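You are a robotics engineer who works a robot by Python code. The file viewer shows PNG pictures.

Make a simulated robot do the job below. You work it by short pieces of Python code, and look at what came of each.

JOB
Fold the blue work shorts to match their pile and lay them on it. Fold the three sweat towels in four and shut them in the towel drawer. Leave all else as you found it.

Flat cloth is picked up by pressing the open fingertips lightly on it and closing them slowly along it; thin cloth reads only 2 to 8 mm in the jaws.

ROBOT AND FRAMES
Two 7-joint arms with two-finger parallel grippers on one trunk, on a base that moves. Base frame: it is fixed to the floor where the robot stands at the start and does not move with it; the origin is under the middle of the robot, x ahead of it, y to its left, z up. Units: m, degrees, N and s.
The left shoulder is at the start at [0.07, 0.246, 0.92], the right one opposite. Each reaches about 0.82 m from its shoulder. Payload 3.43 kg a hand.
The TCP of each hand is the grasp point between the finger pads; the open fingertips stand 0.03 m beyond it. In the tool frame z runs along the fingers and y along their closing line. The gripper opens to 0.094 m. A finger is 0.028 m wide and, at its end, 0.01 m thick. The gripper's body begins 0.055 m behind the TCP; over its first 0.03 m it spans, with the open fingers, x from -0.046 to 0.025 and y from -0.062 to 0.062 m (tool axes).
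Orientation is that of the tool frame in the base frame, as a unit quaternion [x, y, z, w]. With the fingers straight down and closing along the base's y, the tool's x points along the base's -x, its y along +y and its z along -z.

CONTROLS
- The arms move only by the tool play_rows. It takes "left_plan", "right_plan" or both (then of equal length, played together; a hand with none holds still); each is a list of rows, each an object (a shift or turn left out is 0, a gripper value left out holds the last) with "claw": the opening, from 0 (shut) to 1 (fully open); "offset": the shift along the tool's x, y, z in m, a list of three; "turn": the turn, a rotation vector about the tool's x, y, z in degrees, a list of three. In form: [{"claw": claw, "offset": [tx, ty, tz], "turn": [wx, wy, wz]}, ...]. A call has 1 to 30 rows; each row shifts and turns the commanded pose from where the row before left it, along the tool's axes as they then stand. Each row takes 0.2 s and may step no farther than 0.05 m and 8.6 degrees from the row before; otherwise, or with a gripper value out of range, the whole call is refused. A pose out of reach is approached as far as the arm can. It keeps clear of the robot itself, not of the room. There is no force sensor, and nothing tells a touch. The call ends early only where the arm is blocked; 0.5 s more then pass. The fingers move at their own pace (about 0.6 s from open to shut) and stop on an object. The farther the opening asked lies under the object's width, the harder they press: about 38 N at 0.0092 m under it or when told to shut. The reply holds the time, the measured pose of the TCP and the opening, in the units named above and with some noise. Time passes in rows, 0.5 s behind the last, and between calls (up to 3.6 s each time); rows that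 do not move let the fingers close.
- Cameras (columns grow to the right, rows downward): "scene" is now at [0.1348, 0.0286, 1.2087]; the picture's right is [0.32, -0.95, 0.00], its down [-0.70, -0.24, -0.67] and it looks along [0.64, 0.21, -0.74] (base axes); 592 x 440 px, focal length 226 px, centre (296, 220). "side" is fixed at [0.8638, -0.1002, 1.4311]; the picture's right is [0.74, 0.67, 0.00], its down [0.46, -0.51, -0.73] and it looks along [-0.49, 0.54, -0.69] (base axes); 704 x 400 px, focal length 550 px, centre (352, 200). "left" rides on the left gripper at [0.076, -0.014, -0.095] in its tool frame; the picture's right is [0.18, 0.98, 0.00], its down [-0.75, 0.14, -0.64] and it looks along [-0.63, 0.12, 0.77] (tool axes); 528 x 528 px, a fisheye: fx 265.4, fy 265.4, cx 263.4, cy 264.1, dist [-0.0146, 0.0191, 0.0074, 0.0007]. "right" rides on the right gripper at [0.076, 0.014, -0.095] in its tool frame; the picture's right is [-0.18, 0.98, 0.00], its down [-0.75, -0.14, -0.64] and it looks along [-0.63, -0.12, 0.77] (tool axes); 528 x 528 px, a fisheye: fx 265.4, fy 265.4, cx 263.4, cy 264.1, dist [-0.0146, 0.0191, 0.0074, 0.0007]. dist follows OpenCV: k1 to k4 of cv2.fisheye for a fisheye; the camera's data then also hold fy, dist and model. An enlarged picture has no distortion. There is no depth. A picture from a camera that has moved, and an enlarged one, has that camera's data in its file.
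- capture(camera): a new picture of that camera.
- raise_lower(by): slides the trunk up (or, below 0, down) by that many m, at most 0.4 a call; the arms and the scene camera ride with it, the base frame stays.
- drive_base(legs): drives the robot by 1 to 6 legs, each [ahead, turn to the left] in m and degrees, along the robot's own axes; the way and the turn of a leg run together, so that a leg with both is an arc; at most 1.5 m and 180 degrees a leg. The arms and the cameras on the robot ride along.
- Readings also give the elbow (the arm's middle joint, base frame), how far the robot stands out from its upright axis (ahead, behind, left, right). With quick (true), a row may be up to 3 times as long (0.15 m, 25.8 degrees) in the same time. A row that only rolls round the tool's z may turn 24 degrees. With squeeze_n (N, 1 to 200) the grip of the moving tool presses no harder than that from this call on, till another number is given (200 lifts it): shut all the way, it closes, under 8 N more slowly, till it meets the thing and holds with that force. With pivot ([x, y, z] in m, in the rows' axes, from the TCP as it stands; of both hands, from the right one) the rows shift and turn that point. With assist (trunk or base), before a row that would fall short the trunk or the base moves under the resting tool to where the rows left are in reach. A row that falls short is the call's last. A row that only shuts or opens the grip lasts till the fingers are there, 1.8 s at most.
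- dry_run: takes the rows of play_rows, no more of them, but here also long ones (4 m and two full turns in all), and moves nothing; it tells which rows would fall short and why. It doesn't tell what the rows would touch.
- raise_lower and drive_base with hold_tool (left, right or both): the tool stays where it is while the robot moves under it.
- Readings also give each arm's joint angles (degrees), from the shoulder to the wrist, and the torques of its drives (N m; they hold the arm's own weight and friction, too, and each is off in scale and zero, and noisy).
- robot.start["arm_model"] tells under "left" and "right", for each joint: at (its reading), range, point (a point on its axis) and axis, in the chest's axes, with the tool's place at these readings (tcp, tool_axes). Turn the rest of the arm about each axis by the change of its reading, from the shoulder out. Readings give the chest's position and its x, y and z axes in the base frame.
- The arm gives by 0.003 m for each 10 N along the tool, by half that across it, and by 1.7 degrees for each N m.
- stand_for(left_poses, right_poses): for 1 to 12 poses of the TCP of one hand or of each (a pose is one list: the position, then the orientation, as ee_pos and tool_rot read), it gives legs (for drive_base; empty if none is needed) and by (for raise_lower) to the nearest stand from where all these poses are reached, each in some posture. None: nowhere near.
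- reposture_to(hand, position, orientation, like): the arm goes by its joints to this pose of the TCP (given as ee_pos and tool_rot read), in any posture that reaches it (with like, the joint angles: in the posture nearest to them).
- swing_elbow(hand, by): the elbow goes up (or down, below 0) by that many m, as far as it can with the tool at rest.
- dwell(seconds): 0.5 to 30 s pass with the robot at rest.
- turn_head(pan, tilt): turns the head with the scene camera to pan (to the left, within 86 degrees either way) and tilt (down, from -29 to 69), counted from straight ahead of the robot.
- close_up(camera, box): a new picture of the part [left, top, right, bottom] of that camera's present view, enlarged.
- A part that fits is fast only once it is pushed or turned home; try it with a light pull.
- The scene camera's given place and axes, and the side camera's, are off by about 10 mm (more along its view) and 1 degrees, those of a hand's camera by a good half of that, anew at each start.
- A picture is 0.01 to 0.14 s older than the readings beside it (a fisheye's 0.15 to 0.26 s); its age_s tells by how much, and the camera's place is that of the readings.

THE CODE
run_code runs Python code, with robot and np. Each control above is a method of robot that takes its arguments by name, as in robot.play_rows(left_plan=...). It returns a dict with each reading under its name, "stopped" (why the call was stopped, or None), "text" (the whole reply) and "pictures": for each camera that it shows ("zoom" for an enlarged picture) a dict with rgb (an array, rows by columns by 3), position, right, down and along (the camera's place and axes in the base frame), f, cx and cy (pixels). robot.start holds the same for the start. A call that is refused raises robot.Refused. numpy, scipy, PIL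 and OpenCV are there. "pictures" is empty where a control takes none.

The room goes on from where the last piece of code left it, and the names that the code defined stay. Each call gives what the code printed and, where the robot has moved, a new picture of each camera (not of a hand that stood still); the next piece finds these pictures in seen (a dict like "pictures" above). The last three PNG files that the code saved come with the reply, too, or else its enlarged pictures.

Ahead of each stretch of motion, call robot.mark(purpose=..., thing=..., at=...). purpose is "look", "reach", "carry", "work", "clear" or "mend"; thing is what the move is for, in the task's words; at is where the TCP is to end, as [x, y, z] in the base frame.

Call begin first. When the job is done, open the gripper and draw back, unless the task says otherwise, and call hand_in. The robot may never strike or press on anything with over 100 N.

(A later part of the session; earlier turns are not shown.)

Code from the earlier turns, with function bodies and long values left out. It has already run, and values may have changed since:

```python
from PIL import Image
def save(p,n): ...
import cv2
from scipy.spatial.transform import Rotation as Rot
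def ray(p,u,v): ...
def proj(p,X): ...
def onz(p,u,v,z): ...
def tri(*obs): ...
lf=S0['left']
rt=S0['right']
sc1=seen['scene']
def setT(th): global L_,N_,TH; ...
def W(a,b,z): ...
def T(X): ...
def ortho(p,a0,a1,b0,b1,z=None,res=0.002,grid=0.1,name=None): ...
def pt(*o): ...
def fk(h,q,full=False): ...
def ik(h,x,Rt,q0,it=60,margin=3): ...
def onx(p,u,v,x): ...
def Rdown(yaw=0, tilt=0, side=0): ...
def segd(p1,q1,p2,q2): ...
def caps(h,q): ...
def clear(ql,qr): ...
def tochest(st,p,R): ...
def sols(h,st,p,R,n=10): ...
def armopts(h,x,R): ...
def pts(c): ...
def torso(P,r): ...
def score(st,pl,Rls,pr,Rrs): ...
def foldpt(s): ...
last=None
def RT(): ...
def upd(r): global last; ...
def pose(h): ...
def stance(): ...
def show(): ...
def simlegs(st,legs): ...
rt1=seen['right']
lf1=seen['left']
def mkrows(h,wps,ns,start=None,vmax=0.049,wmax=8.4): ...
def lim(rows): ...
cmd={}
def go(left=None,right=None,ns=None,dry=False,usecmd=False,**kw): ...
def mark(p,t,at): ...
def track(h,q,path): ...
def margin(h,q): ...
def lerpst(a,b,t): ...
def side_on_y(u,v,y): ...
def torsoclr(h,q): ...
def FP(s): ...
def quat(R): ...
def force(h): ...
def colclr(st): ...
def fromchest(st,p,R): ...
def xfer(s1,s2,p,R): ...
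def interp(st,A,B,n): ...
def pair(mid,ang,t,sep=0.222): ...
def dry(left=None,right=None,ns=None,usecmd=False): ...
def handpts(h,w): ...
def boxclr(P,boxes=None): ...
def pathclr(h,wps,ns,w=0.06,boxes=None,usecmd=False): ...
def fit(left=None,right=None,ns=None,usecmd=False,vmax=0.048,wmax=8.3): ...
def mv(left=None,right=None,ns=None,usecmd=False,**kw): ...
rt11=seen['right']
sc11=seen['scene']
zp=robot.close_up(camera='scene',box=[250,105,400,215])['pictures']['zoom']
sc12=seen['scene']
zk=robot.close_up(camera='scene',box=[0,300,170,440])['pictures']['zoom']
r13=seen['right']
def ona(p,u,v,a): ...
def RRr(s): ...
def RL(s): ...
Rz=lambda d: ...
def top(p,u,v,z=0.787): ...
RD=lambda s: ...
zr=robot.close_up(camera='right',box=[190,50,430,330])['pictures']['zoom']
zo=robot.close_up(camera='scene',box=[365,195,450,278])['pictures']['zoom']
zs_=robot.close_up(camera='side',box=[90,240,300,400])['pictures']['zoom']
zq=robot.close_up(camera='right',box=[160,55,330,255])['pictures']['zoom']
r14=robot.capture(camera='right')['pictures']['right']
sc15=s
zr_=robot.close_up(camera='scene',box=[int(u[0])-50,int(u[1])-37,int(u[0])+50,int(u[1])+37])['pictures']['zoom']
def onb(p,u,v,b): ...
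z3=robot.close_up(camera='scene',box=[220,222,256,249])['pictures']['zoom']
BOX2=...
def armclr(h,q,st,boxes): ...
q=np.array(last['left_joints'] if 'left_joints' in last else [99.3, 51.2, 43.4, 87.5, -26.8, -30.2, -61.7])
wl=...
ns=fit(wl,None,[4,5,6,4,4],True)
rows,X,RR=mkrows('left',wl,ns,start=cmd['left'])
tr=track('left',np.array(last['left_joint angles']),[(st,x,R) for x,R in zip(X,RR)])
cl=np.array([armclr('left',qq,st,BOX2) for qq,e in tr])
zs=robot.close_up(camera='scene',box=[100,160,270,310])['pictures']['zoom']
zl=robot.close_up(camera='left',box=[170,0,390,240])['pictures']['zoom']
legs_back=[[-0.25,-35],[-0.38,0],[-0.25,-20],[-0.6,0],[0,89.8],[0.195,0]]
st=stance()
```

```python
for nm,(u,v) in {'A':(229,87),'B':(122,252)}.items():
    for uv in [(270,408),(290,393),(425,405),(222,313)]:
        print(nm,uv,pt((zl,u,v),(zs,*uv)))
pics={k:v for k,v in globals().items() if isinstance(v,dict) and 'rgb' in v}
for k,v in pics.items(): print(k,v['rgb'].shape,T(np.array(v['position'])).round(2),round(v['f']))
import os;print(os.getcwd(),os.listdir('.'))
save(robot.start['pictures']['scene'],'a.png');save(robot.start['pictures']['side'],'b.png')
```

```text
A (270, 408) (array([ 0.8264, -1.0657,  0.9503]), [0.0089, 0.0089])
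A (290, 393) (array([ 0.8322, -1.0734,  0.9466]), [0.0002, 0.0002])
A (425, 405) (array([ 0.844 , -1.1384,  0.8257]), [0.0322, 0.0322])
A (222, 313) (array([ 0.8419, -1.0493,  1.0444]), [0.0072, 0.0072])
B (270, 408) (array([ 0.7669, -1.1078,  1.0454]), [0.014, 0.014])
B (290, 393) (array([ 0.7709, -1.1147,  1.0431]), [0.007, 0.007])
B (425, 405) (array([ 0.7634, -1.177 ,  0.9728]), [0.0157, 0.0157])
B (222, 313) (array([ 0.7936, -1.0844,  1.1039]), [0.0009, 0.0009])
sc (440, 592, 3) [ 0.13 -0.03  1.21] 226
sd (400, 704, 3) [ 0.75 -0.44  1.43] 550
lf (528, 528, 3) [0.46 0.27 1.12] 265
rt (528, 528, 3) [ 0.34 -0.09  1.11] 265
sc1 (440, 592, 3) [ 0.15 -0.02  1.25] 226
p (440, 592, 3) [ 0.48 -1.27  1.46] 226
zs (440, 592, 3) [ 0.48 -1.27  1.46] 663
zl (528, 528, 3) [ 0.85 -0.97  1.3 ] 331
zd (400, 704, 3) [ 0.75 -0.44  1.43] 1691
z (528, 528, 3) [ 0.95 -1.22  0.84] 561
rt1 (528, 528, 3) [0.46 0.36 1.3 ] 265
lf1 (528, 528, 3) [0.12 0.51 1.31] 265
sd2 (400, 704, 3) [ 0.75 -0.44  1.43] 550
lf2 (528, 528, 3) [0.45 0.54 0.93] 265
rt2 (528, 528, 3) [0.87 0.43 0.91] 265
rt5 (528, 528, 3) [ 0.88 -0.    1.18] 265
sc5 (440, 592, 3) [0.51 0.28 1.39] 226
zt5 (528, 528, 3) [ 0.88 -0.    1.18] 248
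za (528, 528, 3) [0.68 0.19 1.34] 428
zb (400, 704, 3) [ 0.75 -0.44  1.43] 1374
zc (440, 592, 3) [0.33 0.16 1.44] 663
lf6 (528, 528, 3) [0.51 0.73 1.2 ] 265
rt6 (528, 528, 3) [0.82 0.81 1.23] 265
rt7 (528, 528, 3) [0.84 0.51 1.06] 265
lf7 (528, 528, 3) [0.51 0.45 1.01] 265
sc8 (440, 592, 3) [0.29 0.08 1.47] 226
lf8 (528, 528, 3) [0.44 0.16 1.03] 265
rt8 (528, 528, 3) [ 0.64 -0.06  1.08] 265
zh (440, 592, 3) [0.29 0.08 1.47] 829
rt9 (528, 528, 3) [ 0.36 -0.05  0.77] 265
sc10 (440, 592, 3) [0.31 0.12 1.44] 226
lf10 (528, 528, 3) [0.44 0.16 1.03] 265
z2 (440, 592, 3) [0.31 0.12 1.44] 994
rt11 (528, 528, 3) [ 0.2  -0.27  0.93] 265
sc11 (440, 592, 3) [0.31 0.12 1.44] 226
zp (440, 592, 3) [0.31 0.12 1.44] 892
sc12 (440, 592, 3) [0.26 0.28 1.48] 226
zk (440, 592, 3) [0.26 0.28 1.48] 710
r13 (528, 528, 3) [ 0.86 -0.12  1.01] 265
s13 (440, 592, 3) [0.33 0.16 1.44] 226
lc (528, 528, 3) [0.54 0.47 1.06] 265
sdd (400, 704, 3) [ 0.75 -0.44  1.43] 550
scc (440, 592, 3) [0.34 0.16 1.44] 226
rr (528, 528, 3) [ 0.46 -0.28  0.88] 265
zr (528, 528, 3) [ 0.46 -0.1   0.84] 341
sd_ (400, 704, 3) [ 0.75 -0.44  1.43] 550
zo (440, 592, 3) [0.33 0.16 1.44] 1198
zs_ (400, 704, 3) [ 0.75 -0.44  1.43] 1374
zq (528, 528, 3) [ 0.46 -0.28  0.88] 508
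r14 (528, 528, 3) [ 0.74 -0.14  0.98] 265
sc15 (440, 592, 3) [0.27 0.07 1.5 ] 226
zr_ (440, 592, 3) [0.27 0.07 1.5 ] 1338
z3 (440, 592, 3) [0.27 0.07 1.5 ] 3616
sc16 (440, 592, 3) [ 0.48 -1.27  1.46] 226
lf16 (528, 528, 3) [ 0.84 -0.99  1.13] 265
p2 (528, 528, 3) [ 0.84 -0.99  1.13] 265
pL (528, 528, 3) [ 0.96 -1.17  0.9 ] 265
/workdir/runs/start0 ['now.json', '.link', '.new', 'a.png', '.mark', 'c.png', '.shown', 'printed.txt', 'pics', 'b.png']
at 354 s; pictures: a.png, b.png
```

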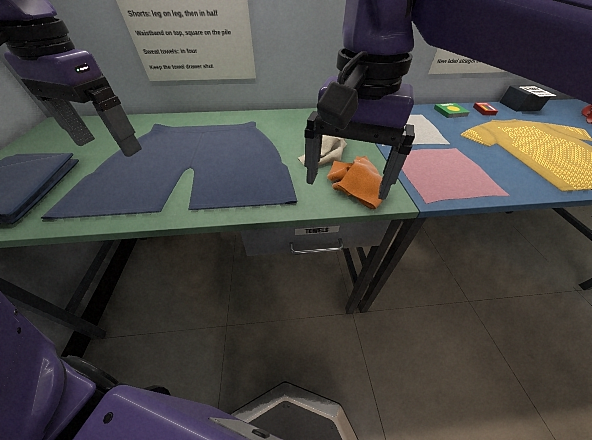

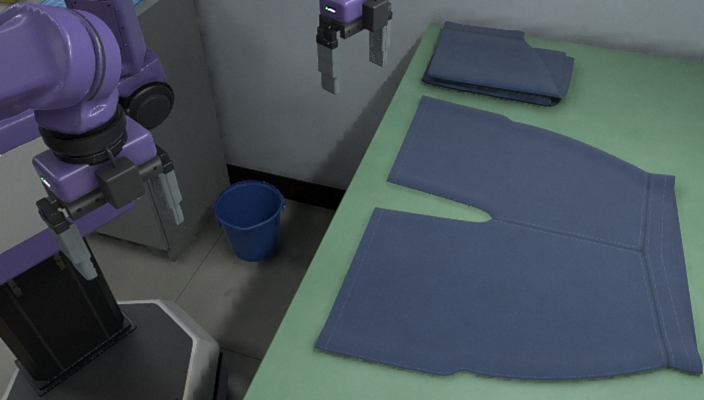

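```python
def mont(ims,name,cols=3,size=(528,440)):
    L=[cv2.resize(np.ascontiguousarray(i['rgb'] if isinstance(i,dict) else i),size,interpolation=cv2.INTER_AREA) for i in ims]
    while len(L)%cols: L.append(np.zeros_like(L[0]))
    Image.fromarray(np.vstack([np.hstack(L[i:i+cols]) for i in range(0,len(L),cols)])).save(name)
mont([zr,zo,zs_,zq,r14,r13],'a.png')
mont([sc15,zr_,z3,sc12,zk,zp],'b.png')
mont([sc1,lf1,rt1,lf,rt,sc11],'c.png')
```

```text
at 354 s; pictures: a.png, b.png, c.png
```

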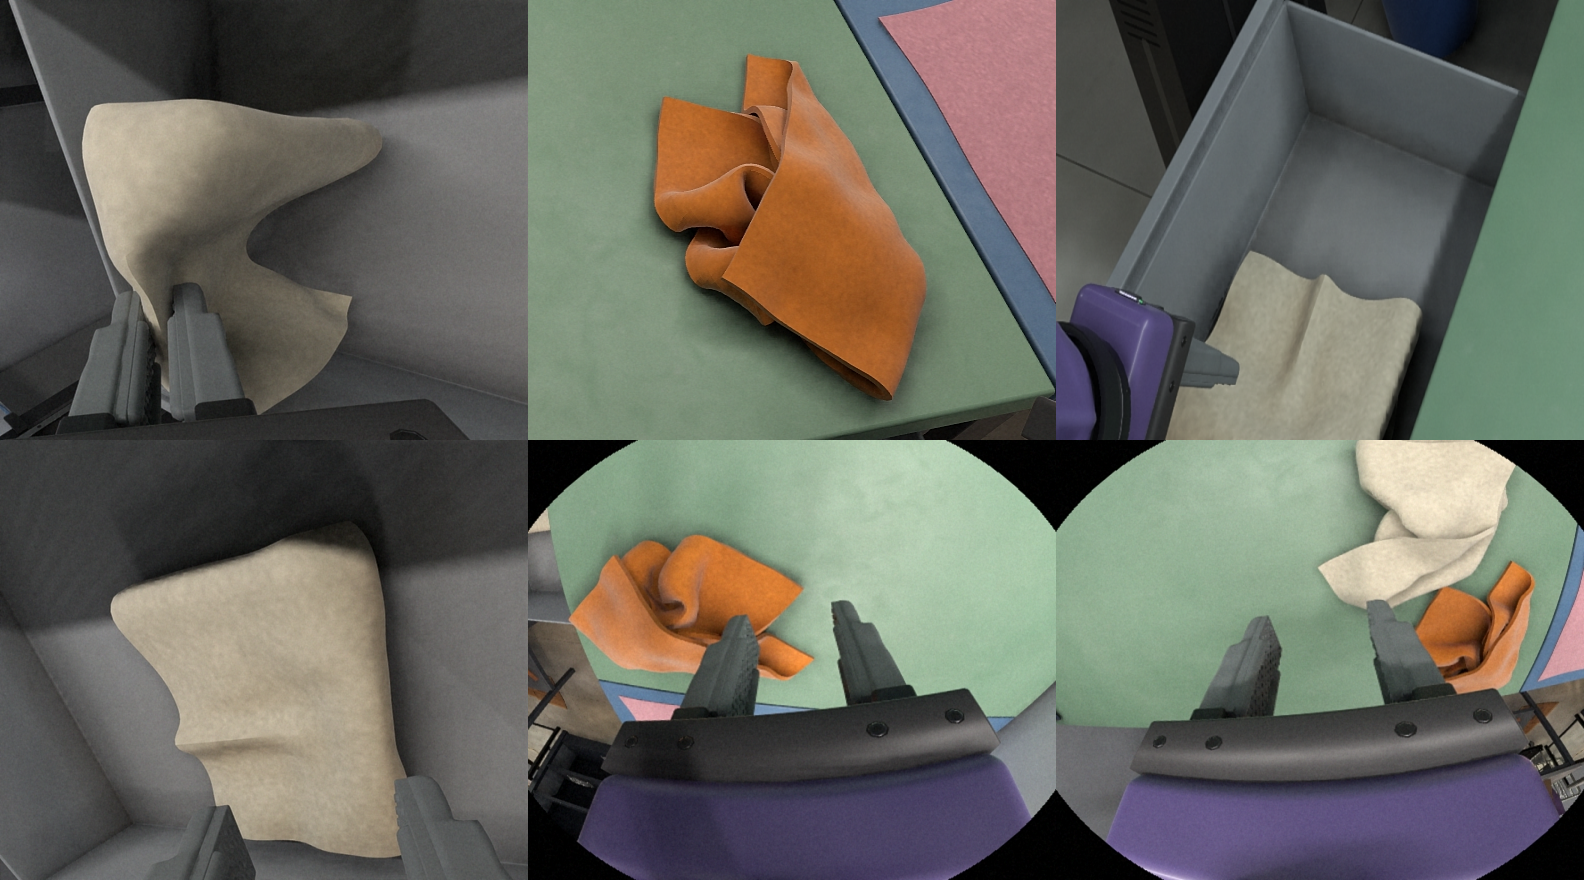

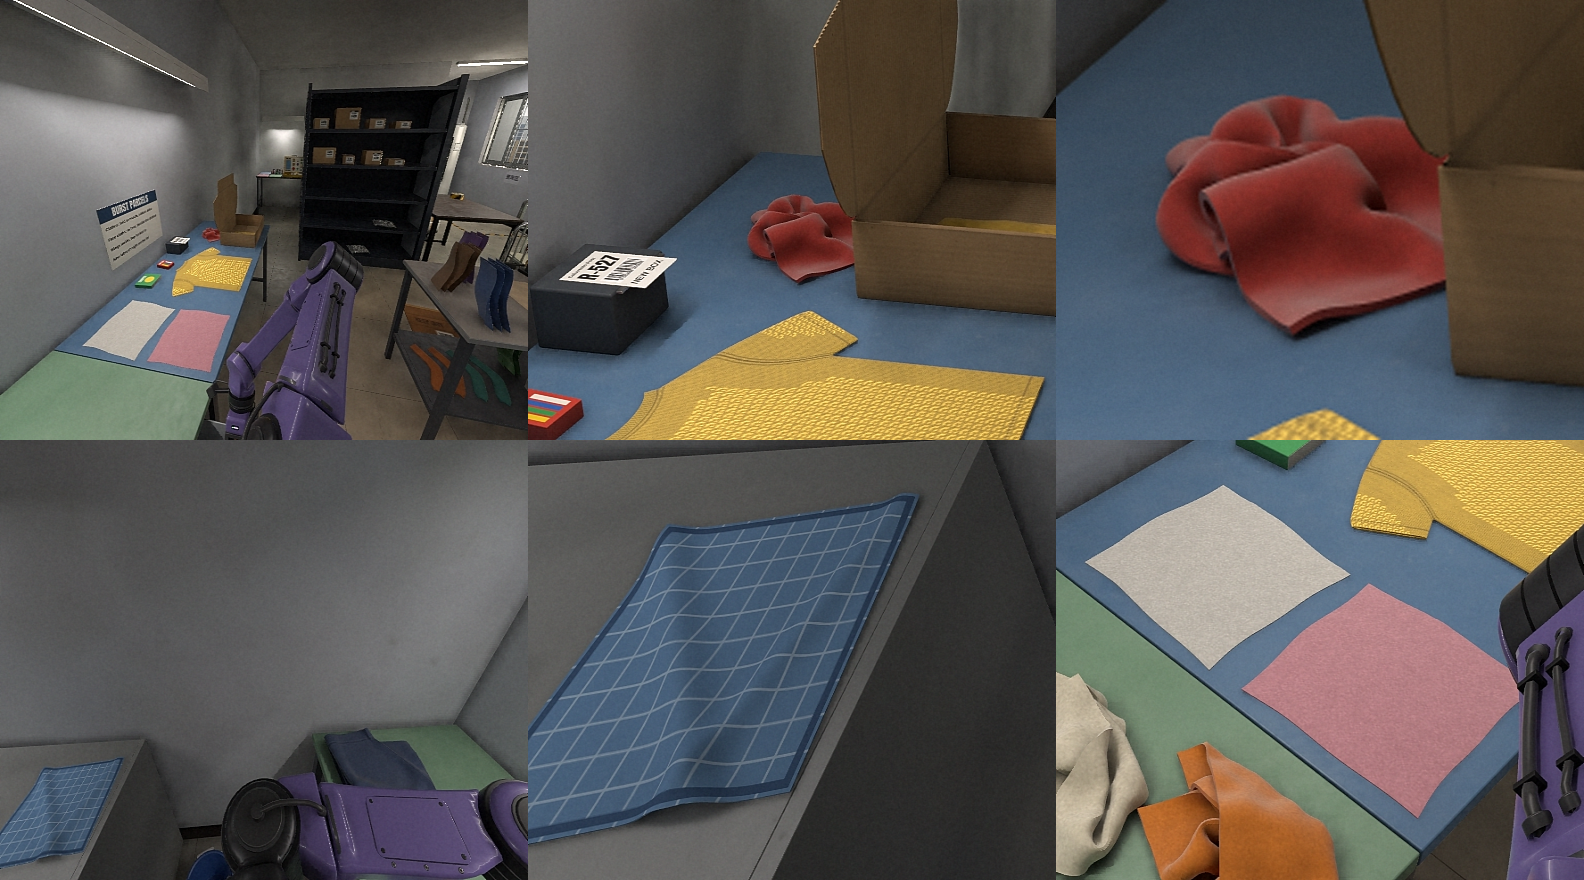

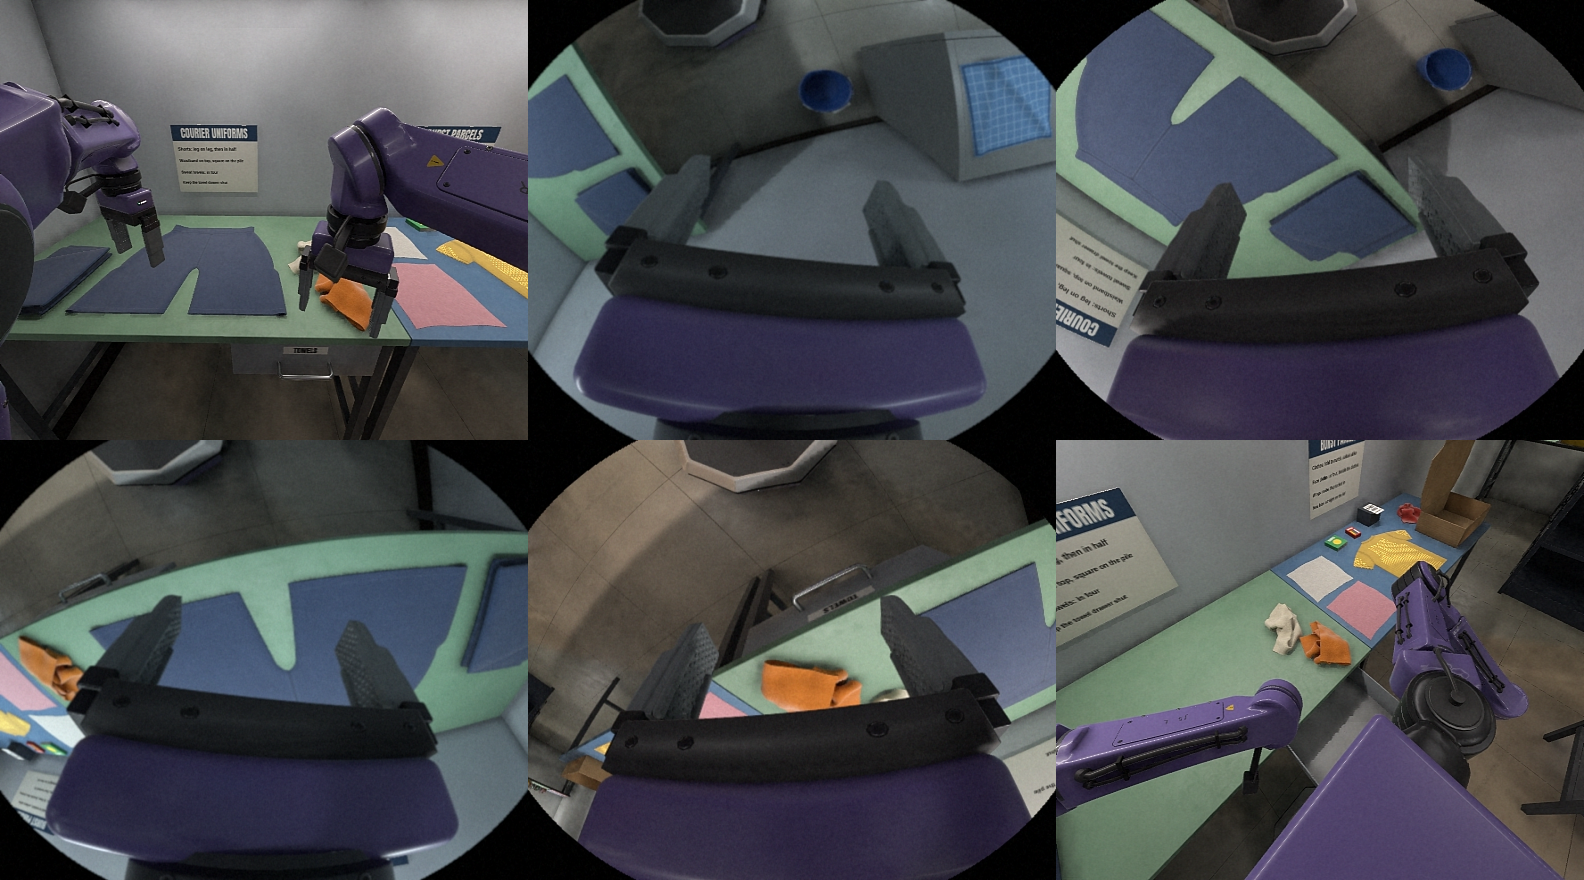

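```python
zs=robot.close_up(camera='scene',box=[130,180,250,305])['pictures']['zoom'];save(zs,'a.png')
zl=robot.close_up(camera='left',box=[190,0,360,170])['pictures']['zoom'];save(zl,'b.png')
pr=robot.capture(camera='right')['pictures']['right'];save(pr,'c.png')
```

```text
at 354 s; pictures: a.png, b.png, c.png
```

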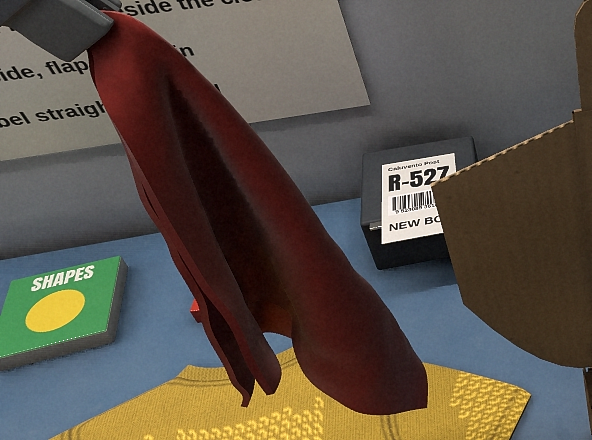

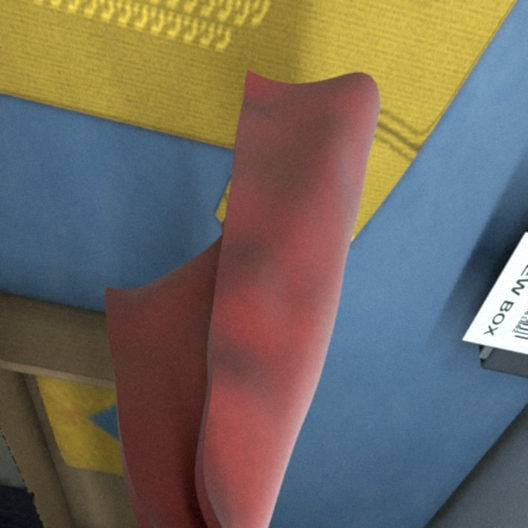

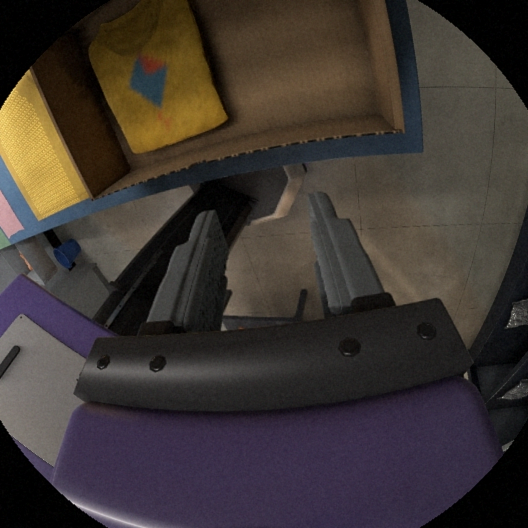

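```python
P,R=pose('left');tip=P+0.025*R[:,2]
for nm,(u,v) in {'A':(247,70),'B':(105,289)}.items():
    for uv in [(246,407),(270,395),(427,406)]:
        x,e=pt((zl,u,v),(zs,*uv));print(nm,uv,x.round(3),e,round(np.linalg.norm(x-tip),3))
print(tip)
print(os.listdir('pics')[:20],len(os.listdir('pics')))
```

```text
A (246, 407) [ 0.832 -1.064  0.953] [0.0064, 0.0064] 0.288
A (270, 395) [ 0.837 -1.071  0.946] [0.0009, 0.0009] 0.294
A (427, 406) [ 0.85  -1.134  0.831] [0.0334, 0.0334] 0.409
B (246, 407) [ 0.772 -1.106  1.048] [0.0122, 0.0122] 0.21
B (270, 395) [ 0.774 -1.113  1.044] [0.0063, 0.0063] 0.214
B (427, 406) [ 0.768 -1.174  0.977] [0.0165, 0.0165] 0.289
[ 0.8595 -1.0928  1.2384]
['136_right.png', '220_scene.json', '001_scene.png', '298_zoom.json', '404_zoom.png', '021_right.json', '265_left.png', '374_scene.json', '090_zoom.json', '351_scene.json', '390_left.json', '151_right.png', '123_left.png', '391_right.json', '113_side.png', '233_left.json', '252_side.png', '175_scene.json', '054_left.png', '280_right.png'] 946
at 354 s; pictures: none, as the robot has not moved
```

```python
im=zs['rgb'].copy()
for nm,(u,v),c in [('A',(247,70),(0,255,0)),('B',(105,289),(0,255,255)),('C',(372,80),(255,0,255)),('D',(220,238),(255,255,255))]:
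    for zz in np.arange(0.80,1.15,0.025):
        X=onz(zl,u,v,zz);uv=proj(zs,X[None])[0]
        cv2.circle(im,(int(uv[0]),int(uv[1])),2,c,-1)
        if round(zz*1000)%50==0: cv2.putText(im,'%.2f'%zz,(int(uv[0])+3,int(uv[1])),0,0.35,c,1)
Image.fromarray(cv2.resize(im,None,fx=1.6,fy=1.6)).save('a.png')
# calibration check with static points
print(pt((zl,464,342),(zs,382,243)))
```

```text
(array([ 0.9963, -1.1521,  0.9387]), [0.0204, 0.0204])
at 354 s; pictures: a.png
```

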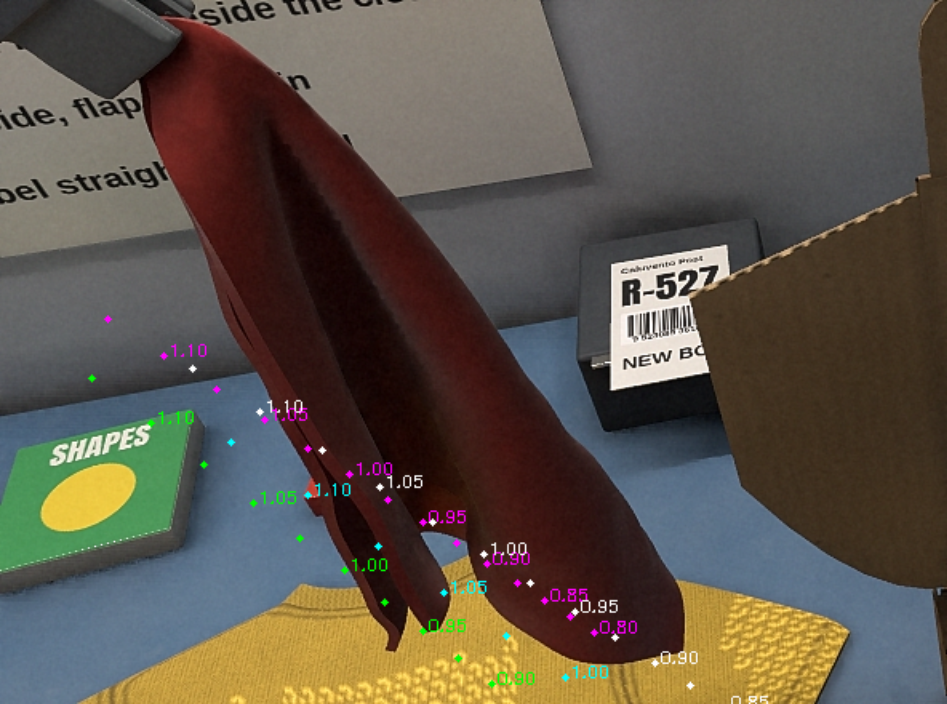

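```python
c1=robot.close_up(camera='scene',box=[90,200,280,340])['pictures']['zoom'];save(c1,'a.png')
c2=robot.close_up(camera='left',box=[330,20,480,150])['pictures']['zoom'];save(c2,'b.png')
c3=robot.close_up(camera='left',box=[110,0,300,200])['pictures']['zoom'];save(c3,'c.png')
```

```text
at 354 s; pictures: a.png, b.png, c.png
```

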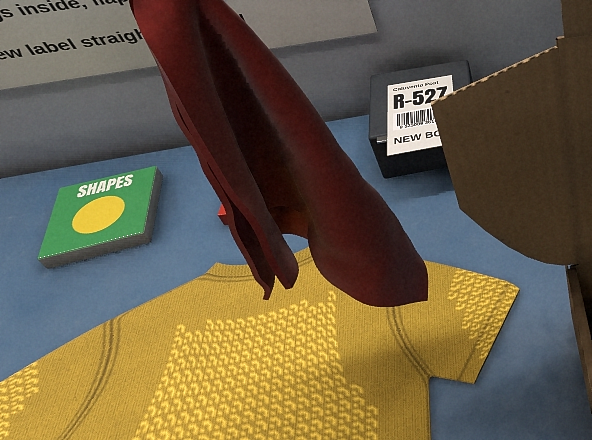

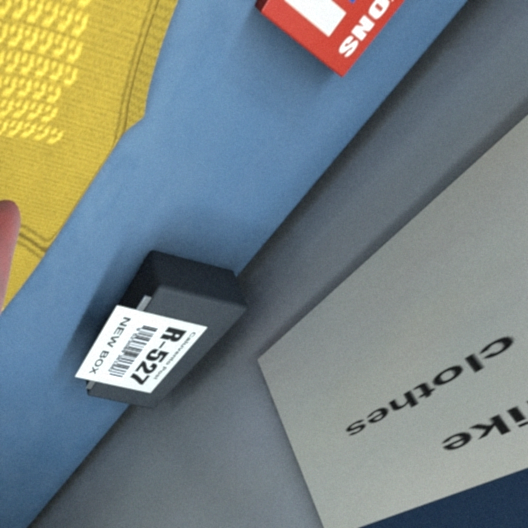

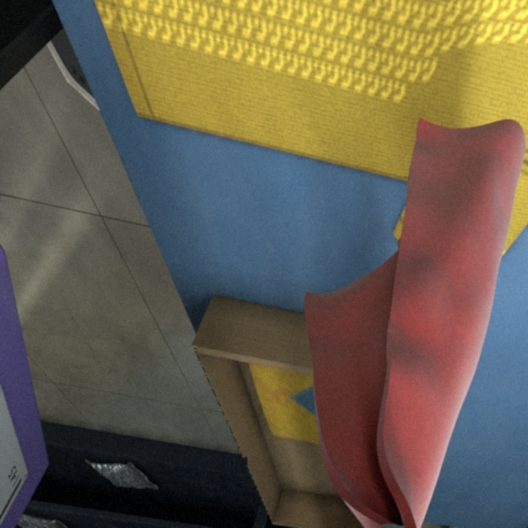

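```python
from scipy.optimize import least_squares
ps=robot.capture(camera='scene')['pictures']['scene']
pairs=[((c1,387,156),(c2,116,305)),((c1,388,85.5),(c2,207,326)),((c1,451,75),(c2,166,399)),((c1,376,32),(c2,258,358)),((c1,473,383),(c3,394,233))]
for a,b in pairs: print(pt(a,b))
def adj(p,x):
    q=dict(p);Rr=Rot.from_rotvec(x[:3],degrees=True).as_matrix()
    for k in('right','down','along'): q[k]=Rr@np.array(p[k])
    q['position']=np.array(p['position'])+x[3:6];return q
def sd_(a,b):
    o1,d1=ray(*a);o2,d2=ray(*b);n=np.cross(d1,d2);n/=np.linalg.norm(n);return (o2-o1)@n
for a,b in pairs: print(round(sd_(a,b),4))
for nm,b in {'A':(c3,419,118),'B':(c3,305,294)}.items():
    for uv in [(266,299),(287,289),(427,300)]:
        x,e=pt(b,(c1,*uv));print(nm,uv,x.round(3),round(sd_((c1,*uv),b),4),round(np.linalg.norm(x-tip),3))
```

```text
(array([ 1.0413, -1.1297,  0.8675]), [0.0037, 0.0037])
(array([ 1.1517, -1.1297,  0.8702]), [0.0017, 0.0017])
(array([ 1.1772, -1.2057,  0.8596]), [0.0111, 0.0111])
(array([ 1.1965, -1.1261,  0.9179]), [0.0007, 0.0007])
(array([ 0.81  , -1.1937,  0.7814]), [0.007, 0.007])
-0.0074
-0.0033
-0.0223
-0.0014
-0.0139
A (266, 299) [ 0.832 -1.063  0.955] -0.0133 0.286
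A (287, 289) [ 0.837 -1.071  0.947] 0.0009 0.293
A (427, 300) [ 0.85  -1.134  0.83 ] 0.0653 0.41
B (266, 299) [ 0.772 -1.106  1.049] -0.0248 0.209
B (287, 289) [ 0.775 -1.113  1.044] -0.0135 0.213
B (427, 300) [ 0.769 -1.173  0.976] 0.0316 0.289
at 354 s; pictures: none, as the robot has not moved
```

```python
import json,glob
J=sorted(glob.glob('pics/*.json'));print(len(J),open(J[0]).read()[:400])
sel=[];prev=[]
for j in J:
    d=json.load(open(j))
    if 'zoom' in j or 'side' in j or 'position' not in d: continue
    v=np.r_[np.array(d['position'])*2,d['along']]
    if 'scene' in j:
        if all(np.linalg.norm(v-u)>0.45 for u in prev): prev.append(v);sel.append(j[:-5]+'.png')
print(sel)
mont([np.array(Image.open(s).convert('RGB')) for s in sel[:9]],'a.png',size=(592,440))
save(rt11,'b.png')
```

```text
477 {"position": [0.3062, 0.4318, 1.1175], "right": [-0.183, 0.9831, -0.0009], "down": [0.7534, 0.1408, 0.6424], "along": [0.6317, 0.1169, -0.7664], "f": 265.4, "cx": 263.4, "cy": 264.1, "fy": 265.4, "dist": [-0.0146, 0.0191, 0.0074, 0.0007], "model": "fisheye", "age_s": 0.183}
['pics/000_scene.png', 'pics/018_scene.png', 'pics/021_scene.png', 'pics/038_scene.png', 'pics/054_scene.png', 'pics/084_scene.png', 'pics/113_scene.png', 'pics/136_scene.png', 'pics/380_scene.png']
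at 354 s; pictures: a.png, b.png
```

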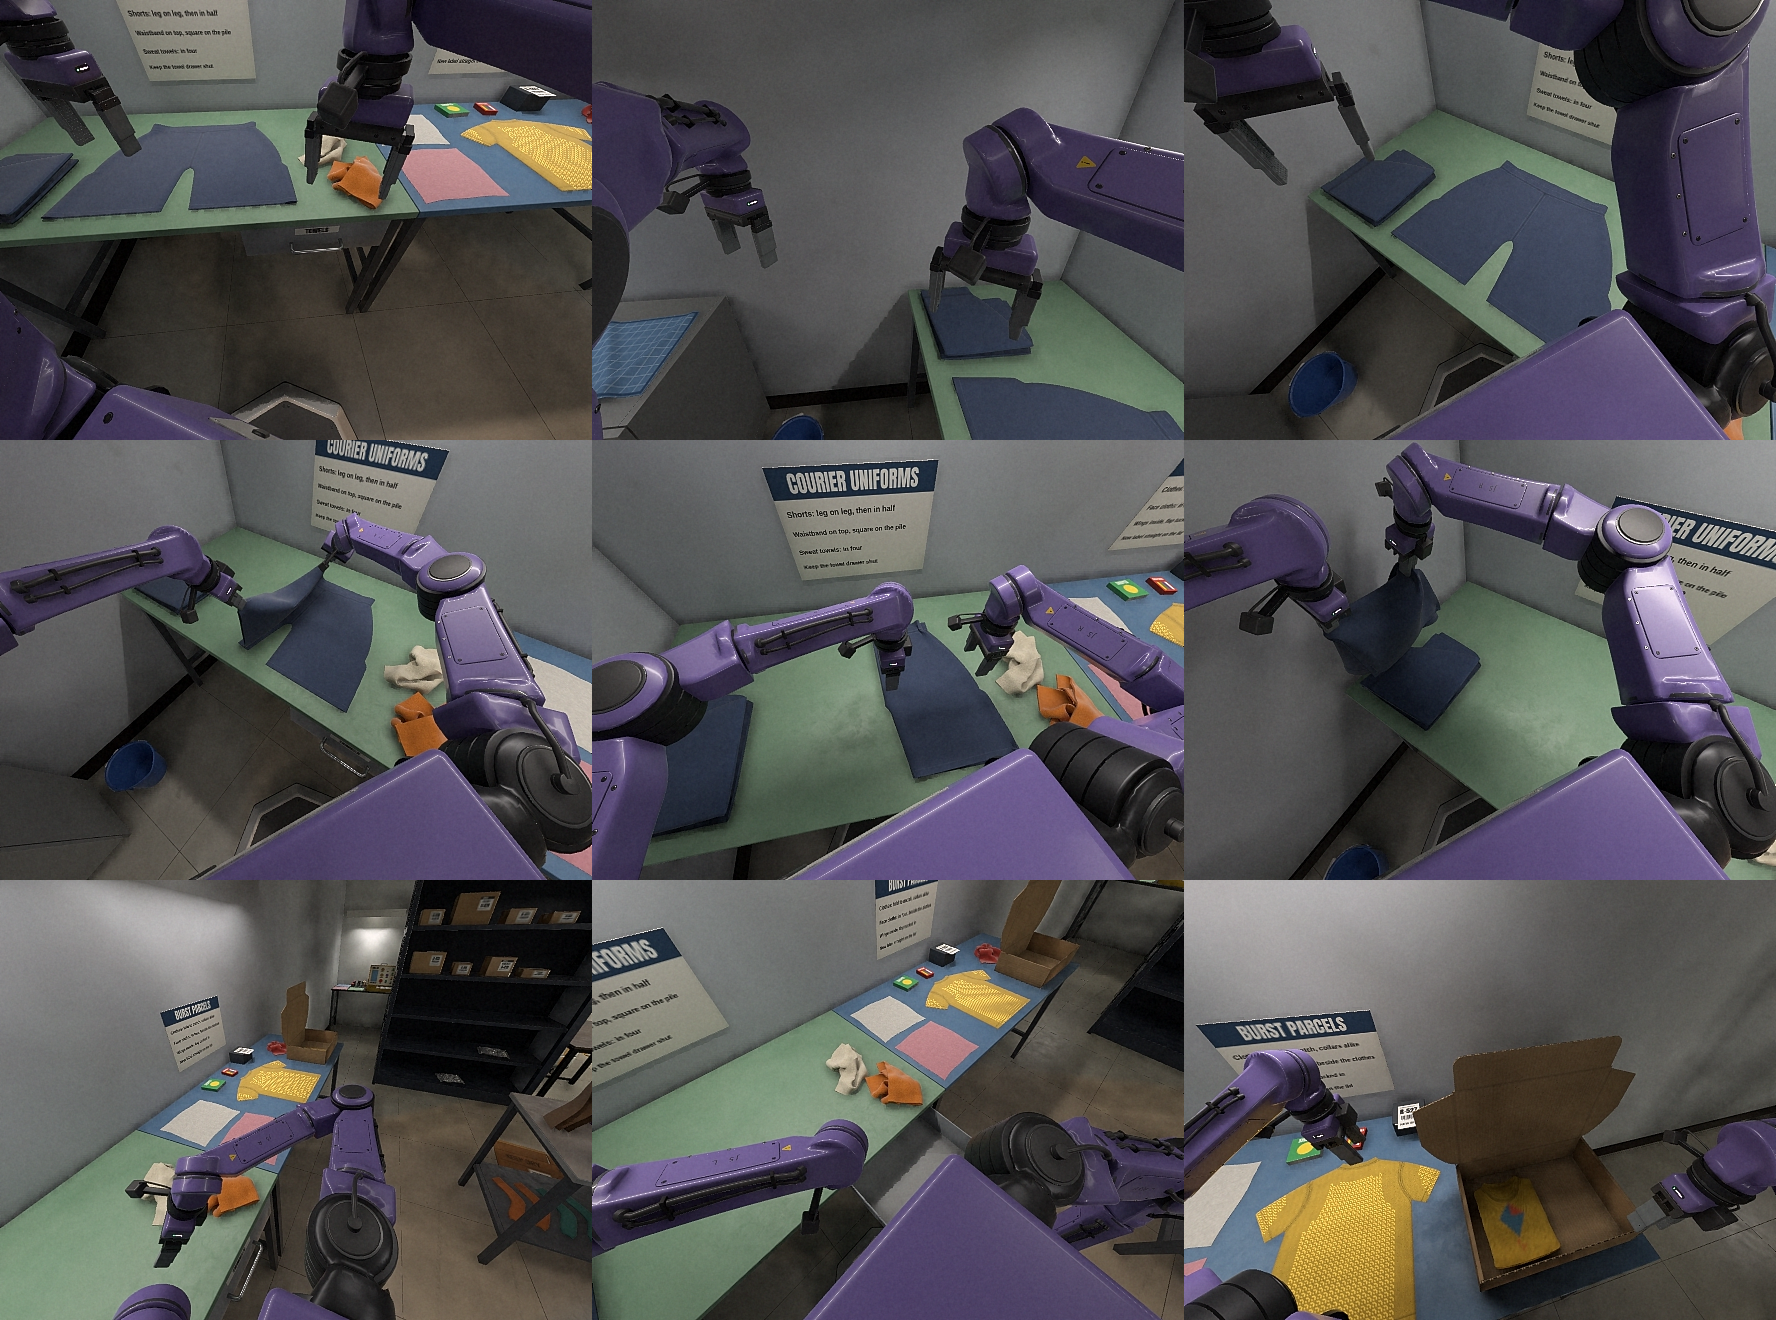

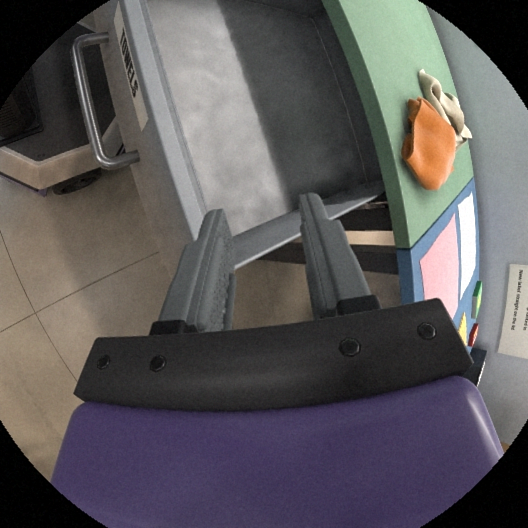

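```python
def loadp(j):
    d=json.load(open(j));d['rgb']=np.array(Image.open(j[:-5]+'.png').convert('RGB'));return d
tg=[(-0.8,0.5,0.8),(-0.8,-0.3,0.8),(-1.5,0,0.5),(-0.4,0.7,0.9)]
res=[];prev=[]
for j in J:
    if 'zoom' in j or 'side' in j: continue
    d=json.load(open(j))
    if 'position' not in d: continue
    uv=proj(d,np.array([W(*t) for t in tg]))
    if 'scene' in j: ok=(uv[:,0]>0)&(uv[:,0]<592)&(uv[:,1]>0)&(uv[:,1]<440)
    else: ok=(np.hypot(uv[:,0]-264,uv[:,1]-264)<300)&(uv[:,1]>0)&(uv[:,1]<300)&(uv[:,0]>0)&(uv[:,0]<528)
    if ok.any():
        v=np.r_[np.array(d['position'])*2,d['along']]
        if all(np.linalg.norm(v-u)>0.25 for u in prev): prev.append(v);res.append((j,ok.astype(int).tolist()))
for x in res: print(x)
if res: mont([loadp(j) for j,_ in res[:12]],'a.png',cols=4,size=(480,480))
```

```text
('pics/018_scene.json', [0, 0, 0, 1])
('pics/156_scene.json', [0, 0, 0, 1])
('pics/337_left.json', [0, 1, 1, 0])
at 354 s; pictures: a.png
```

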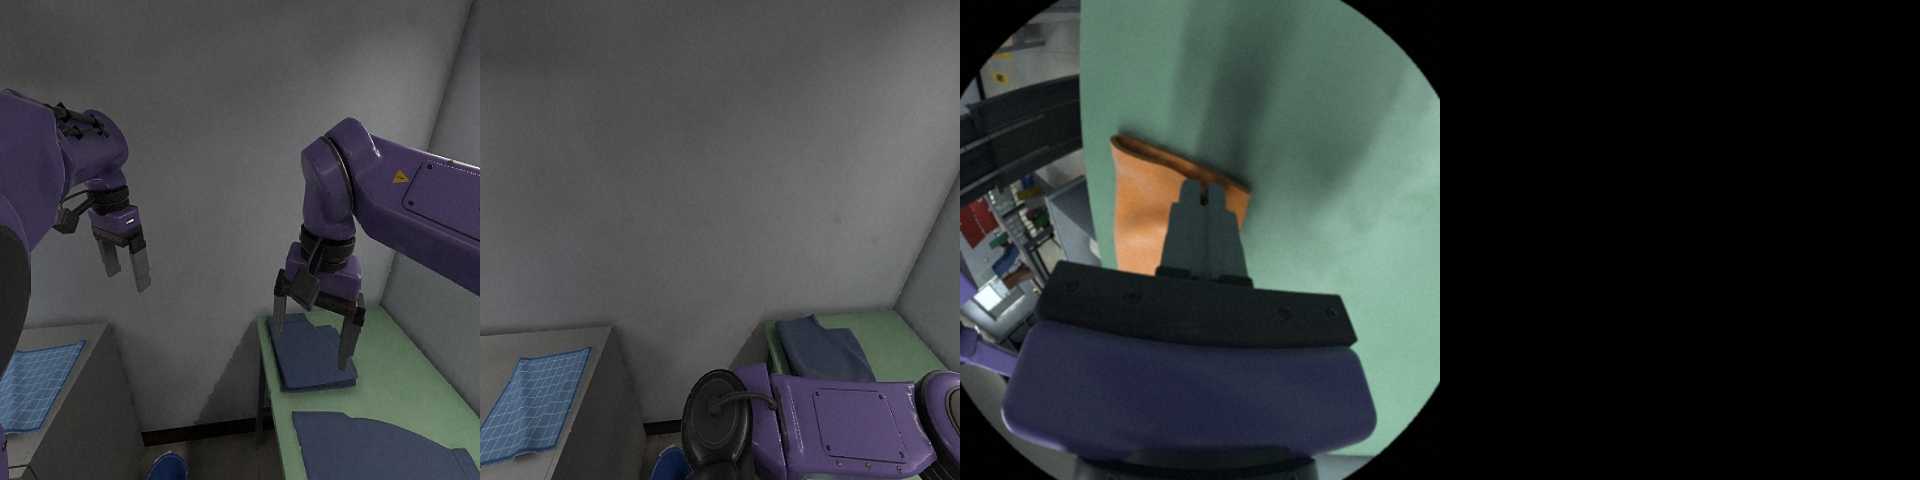

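```python
zz=robot.close_up(camera='left',box=[240,40,340,140])['pictures']['zoom']
L=[j for j in J if 'zoom' in j and 300<int(j[5:8])<375];print(L)
mont([zz]+[loadp(j) for j in L[:11]],'a.png',cols=4,size=(480,480))
```

```text
['pics/302_zoom.json', 'pics/303_zoom.json', 'pics/304_zoom.json', 'pics/307_zoom.json', 'pics/308_zoom.json', 'pics/312_zoom.json', 'pics/313_zoom.json', 'pics/317_zoom.json', 'pics/318_zoom.json', 'pics/322_zoom.json', 'pics/326_zoom.json', 'pics/327_zoom.json', 'pics/331_zoom.json', 'pics/335_zoom.json', 'pics/336_zoom.json', 'pics/340_zoom.json', 'pics/349_zoom.json', 'pics/350_zoom.json', 'pics/355_zoom.json', 'pics/356_zoom.json', 'pics/360_zoom.json', 'pics/361_zoom.json', 'pics/367_zoom.json', 'pics/368_zoom.json', 'pics/372_zoom.json', 'pics/373_zoom.json']
at 354 s; pictures: a.png
```

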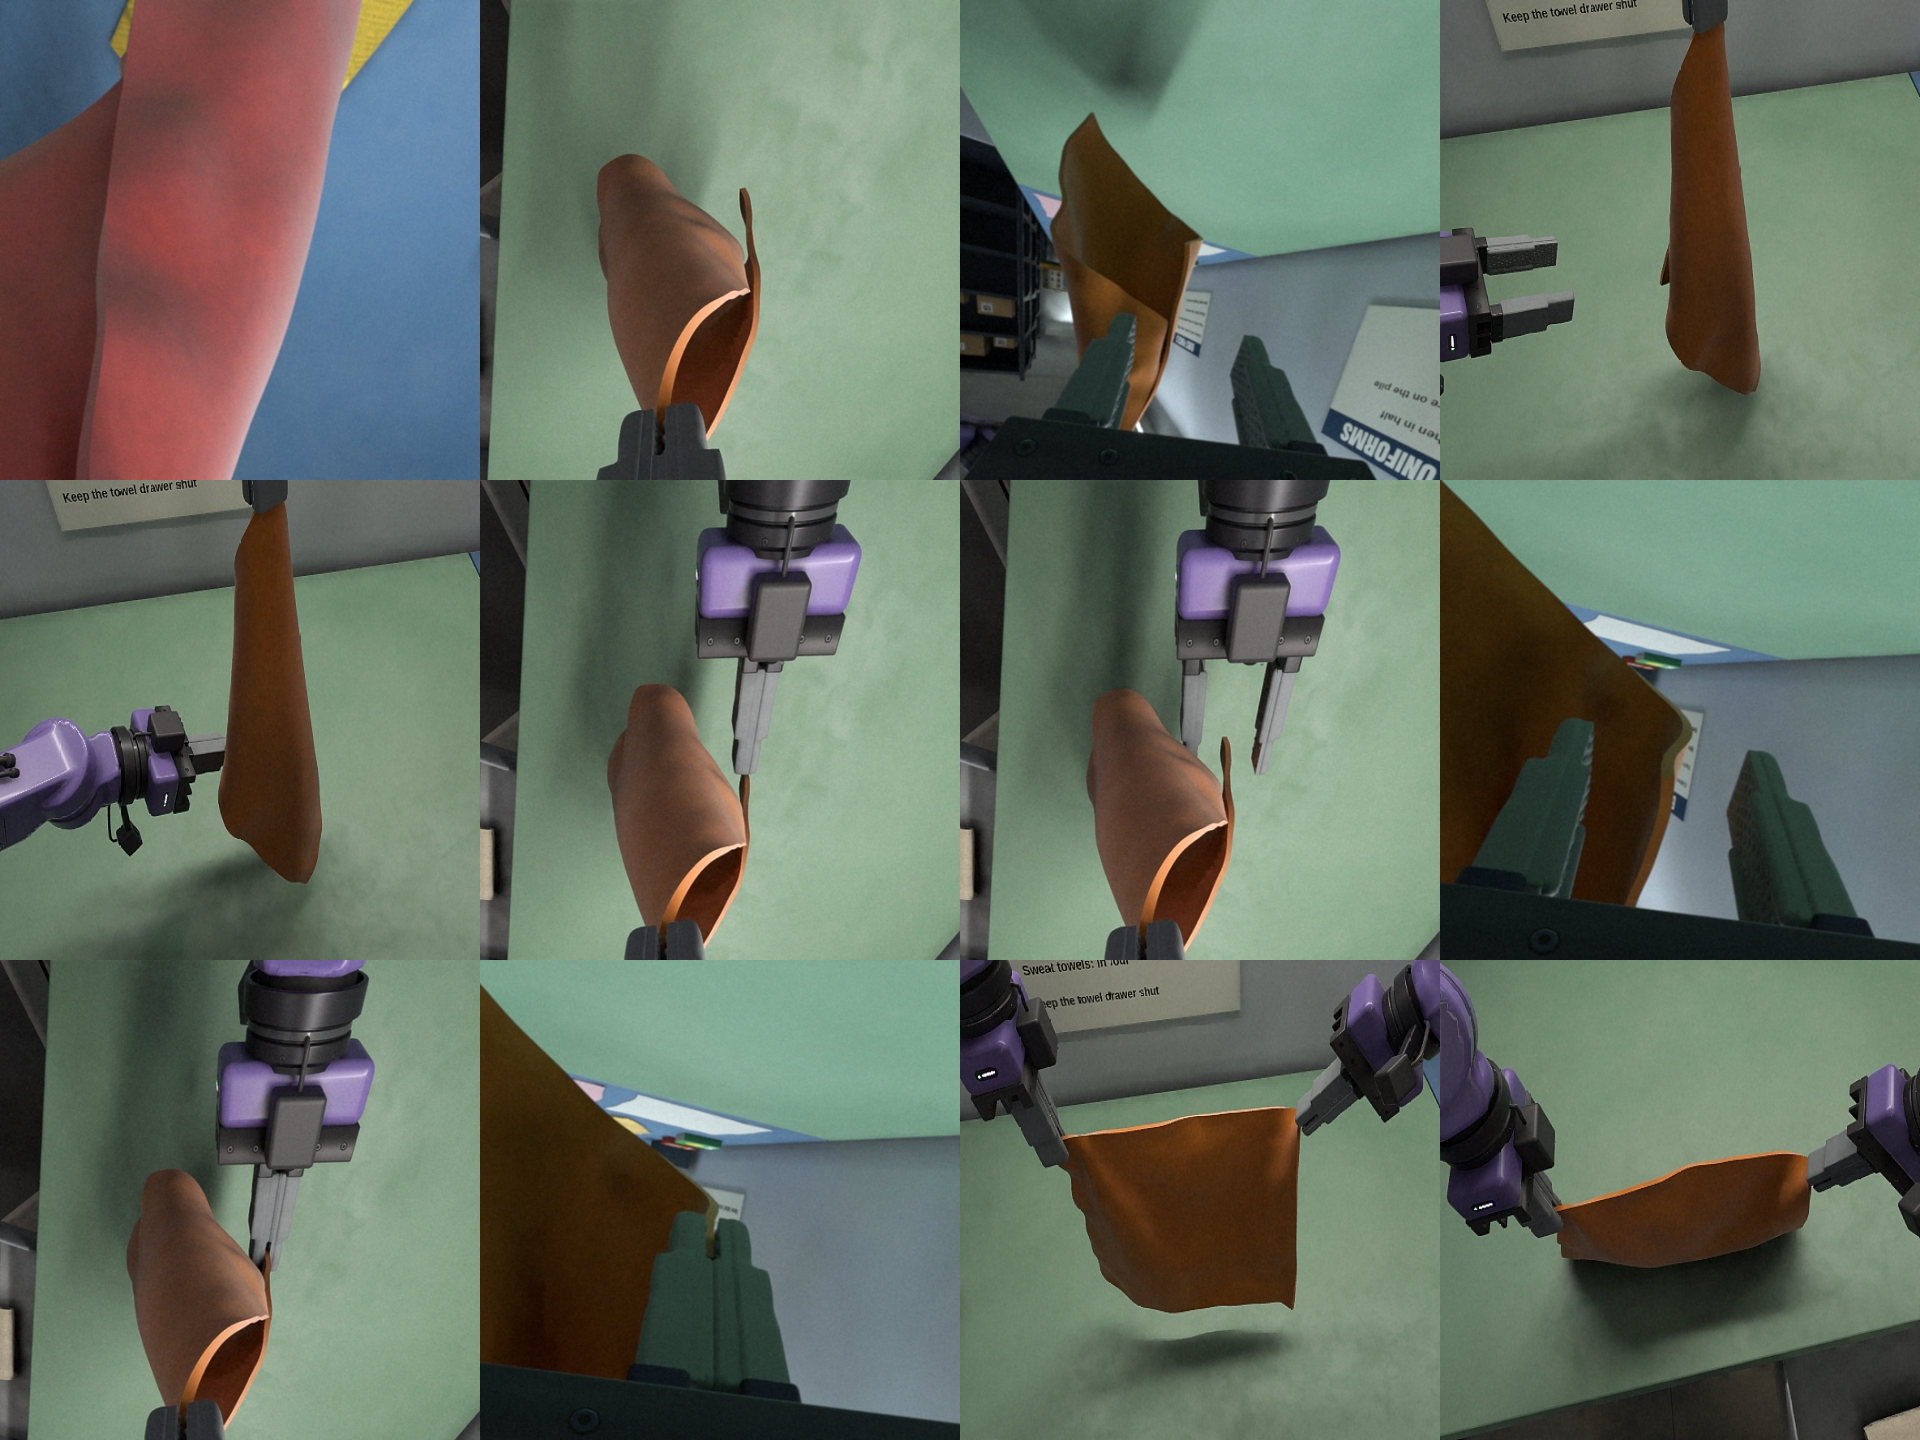

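```python
for zz_ in (0.85,0.87,0.89,0.92,0.95):
    x=T(onz(c1,427,300,zz_));print(x.round(3),np.linalg.norm(x-tip).round(3))
D=T(onz(c1,427,300,0.87));st=stance()
def sweep(st,legs,n=10):
    out=[];s=st
    for d,t in legs:
        for k in range(1,n+1): out.append((*simlegs(s,[[d*k/n,t*k/n]]),1.16))
        s=out[-1]
    return out
for legs in ([[-0.25,-35],[-0.38,0]],[[-0.08,0],[-0.17,-30],[-0.38,0]]):
    S=sweep(st,legs);P=np.array([xfer(st,s,D,np.eye(3))[0] for s in S]);print(np.round(S[-1],3),P[::2].round(2).tolist(),boxclr(P,BOX2[1:]))
```

```text
[ 0.861 -1.162  0.85 ] 0.394
[ 0.848 -1.165  0.87 ] 0.376
[ 0.835 -1.169  0.89 ] 0.357
[ 0.816 -1.174  0.92 ] 0.331
[ 0.798 -1.18   0.95 ] 0.308
[  0.063  -0.666 -69.9     1.16 ] [[0.83, -1.18, 0.87], [0.79, -1.21, 0.87], [0.75, -1.23, 0.87], [0.71, -1.25, 0.87], [0.66, -1.26, 0.87], [0.62, -1.23, 0.87], [0.6, -1.16, 0.87], [0.57, -1.09, 0.87], [0.55, -1.02, 0.87], [0.52, -0.95, 0.87]] 0.030903419417038336
[  0.009  -0.7   -64.9     1.16 ] [[0.84, -1.16, 0.87], [0.83, -1.15, 0.87], [0.82, -1.14, 0.87], [0.8, -1.13, 0.87], [0.79, -1.12, 0.87], [0.77, -1.14, 0.87], [0.75, -1.17, 0.87], [0.72, -1.19, 0.87], [0.68, -1.22, 0.87], [0.65, -1.24, 0.87], [0.62, -1.22, 0.87], [0.58, -1.15, 0.87], [0.55, -1.08, 0.87], [0.52, -1.01, 0.87], [0.49, -0.94, 0.87]] 0.04979755106240602
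at 354 s; pictures: none, as the robot has not moved
```

```python
mark('carry','red sweat towel',(0.43,-0.165,1.26))
upd(robot.turn_head(pan=-80,tilt=25))
r=robot.drive_base(legs=[[-0.25,-35],[-0.38,0],[-0.25,-20],[-0.6,0]]);upd(r);print(r['stopped']);show()
```

```text
None
t 365.5 stance (np.float64(0.0072), np.float64(0.1684), np.float64(-89.8), 1.1605) out [0.52, 0.27, 0.6, 0.57]
left [ 0.4154 -0.1771  1.2596] z-axis [-0.44 -0.29 -0.85] y-axis [ 0.55 -0.84  0.  ] w 0.0049 q [150.5, 93.9, 79.5, 106.7, 1.8, -144.5, 31.7] elbow [0.54 0.09 1.17]
right [-0.1962 -0.2422  1.0299] z-axis [ 0.23  0.13 -0.97] y-axis [-0.84 -0.48 -0.26] w 0.0464 q [72.2, 63.2, 118.9, 119.8, 61.2, 121.6, -14.4] elbow [-0.49 -0.05  1.13]
at 366 s; pictures: scene, right, left, side
```

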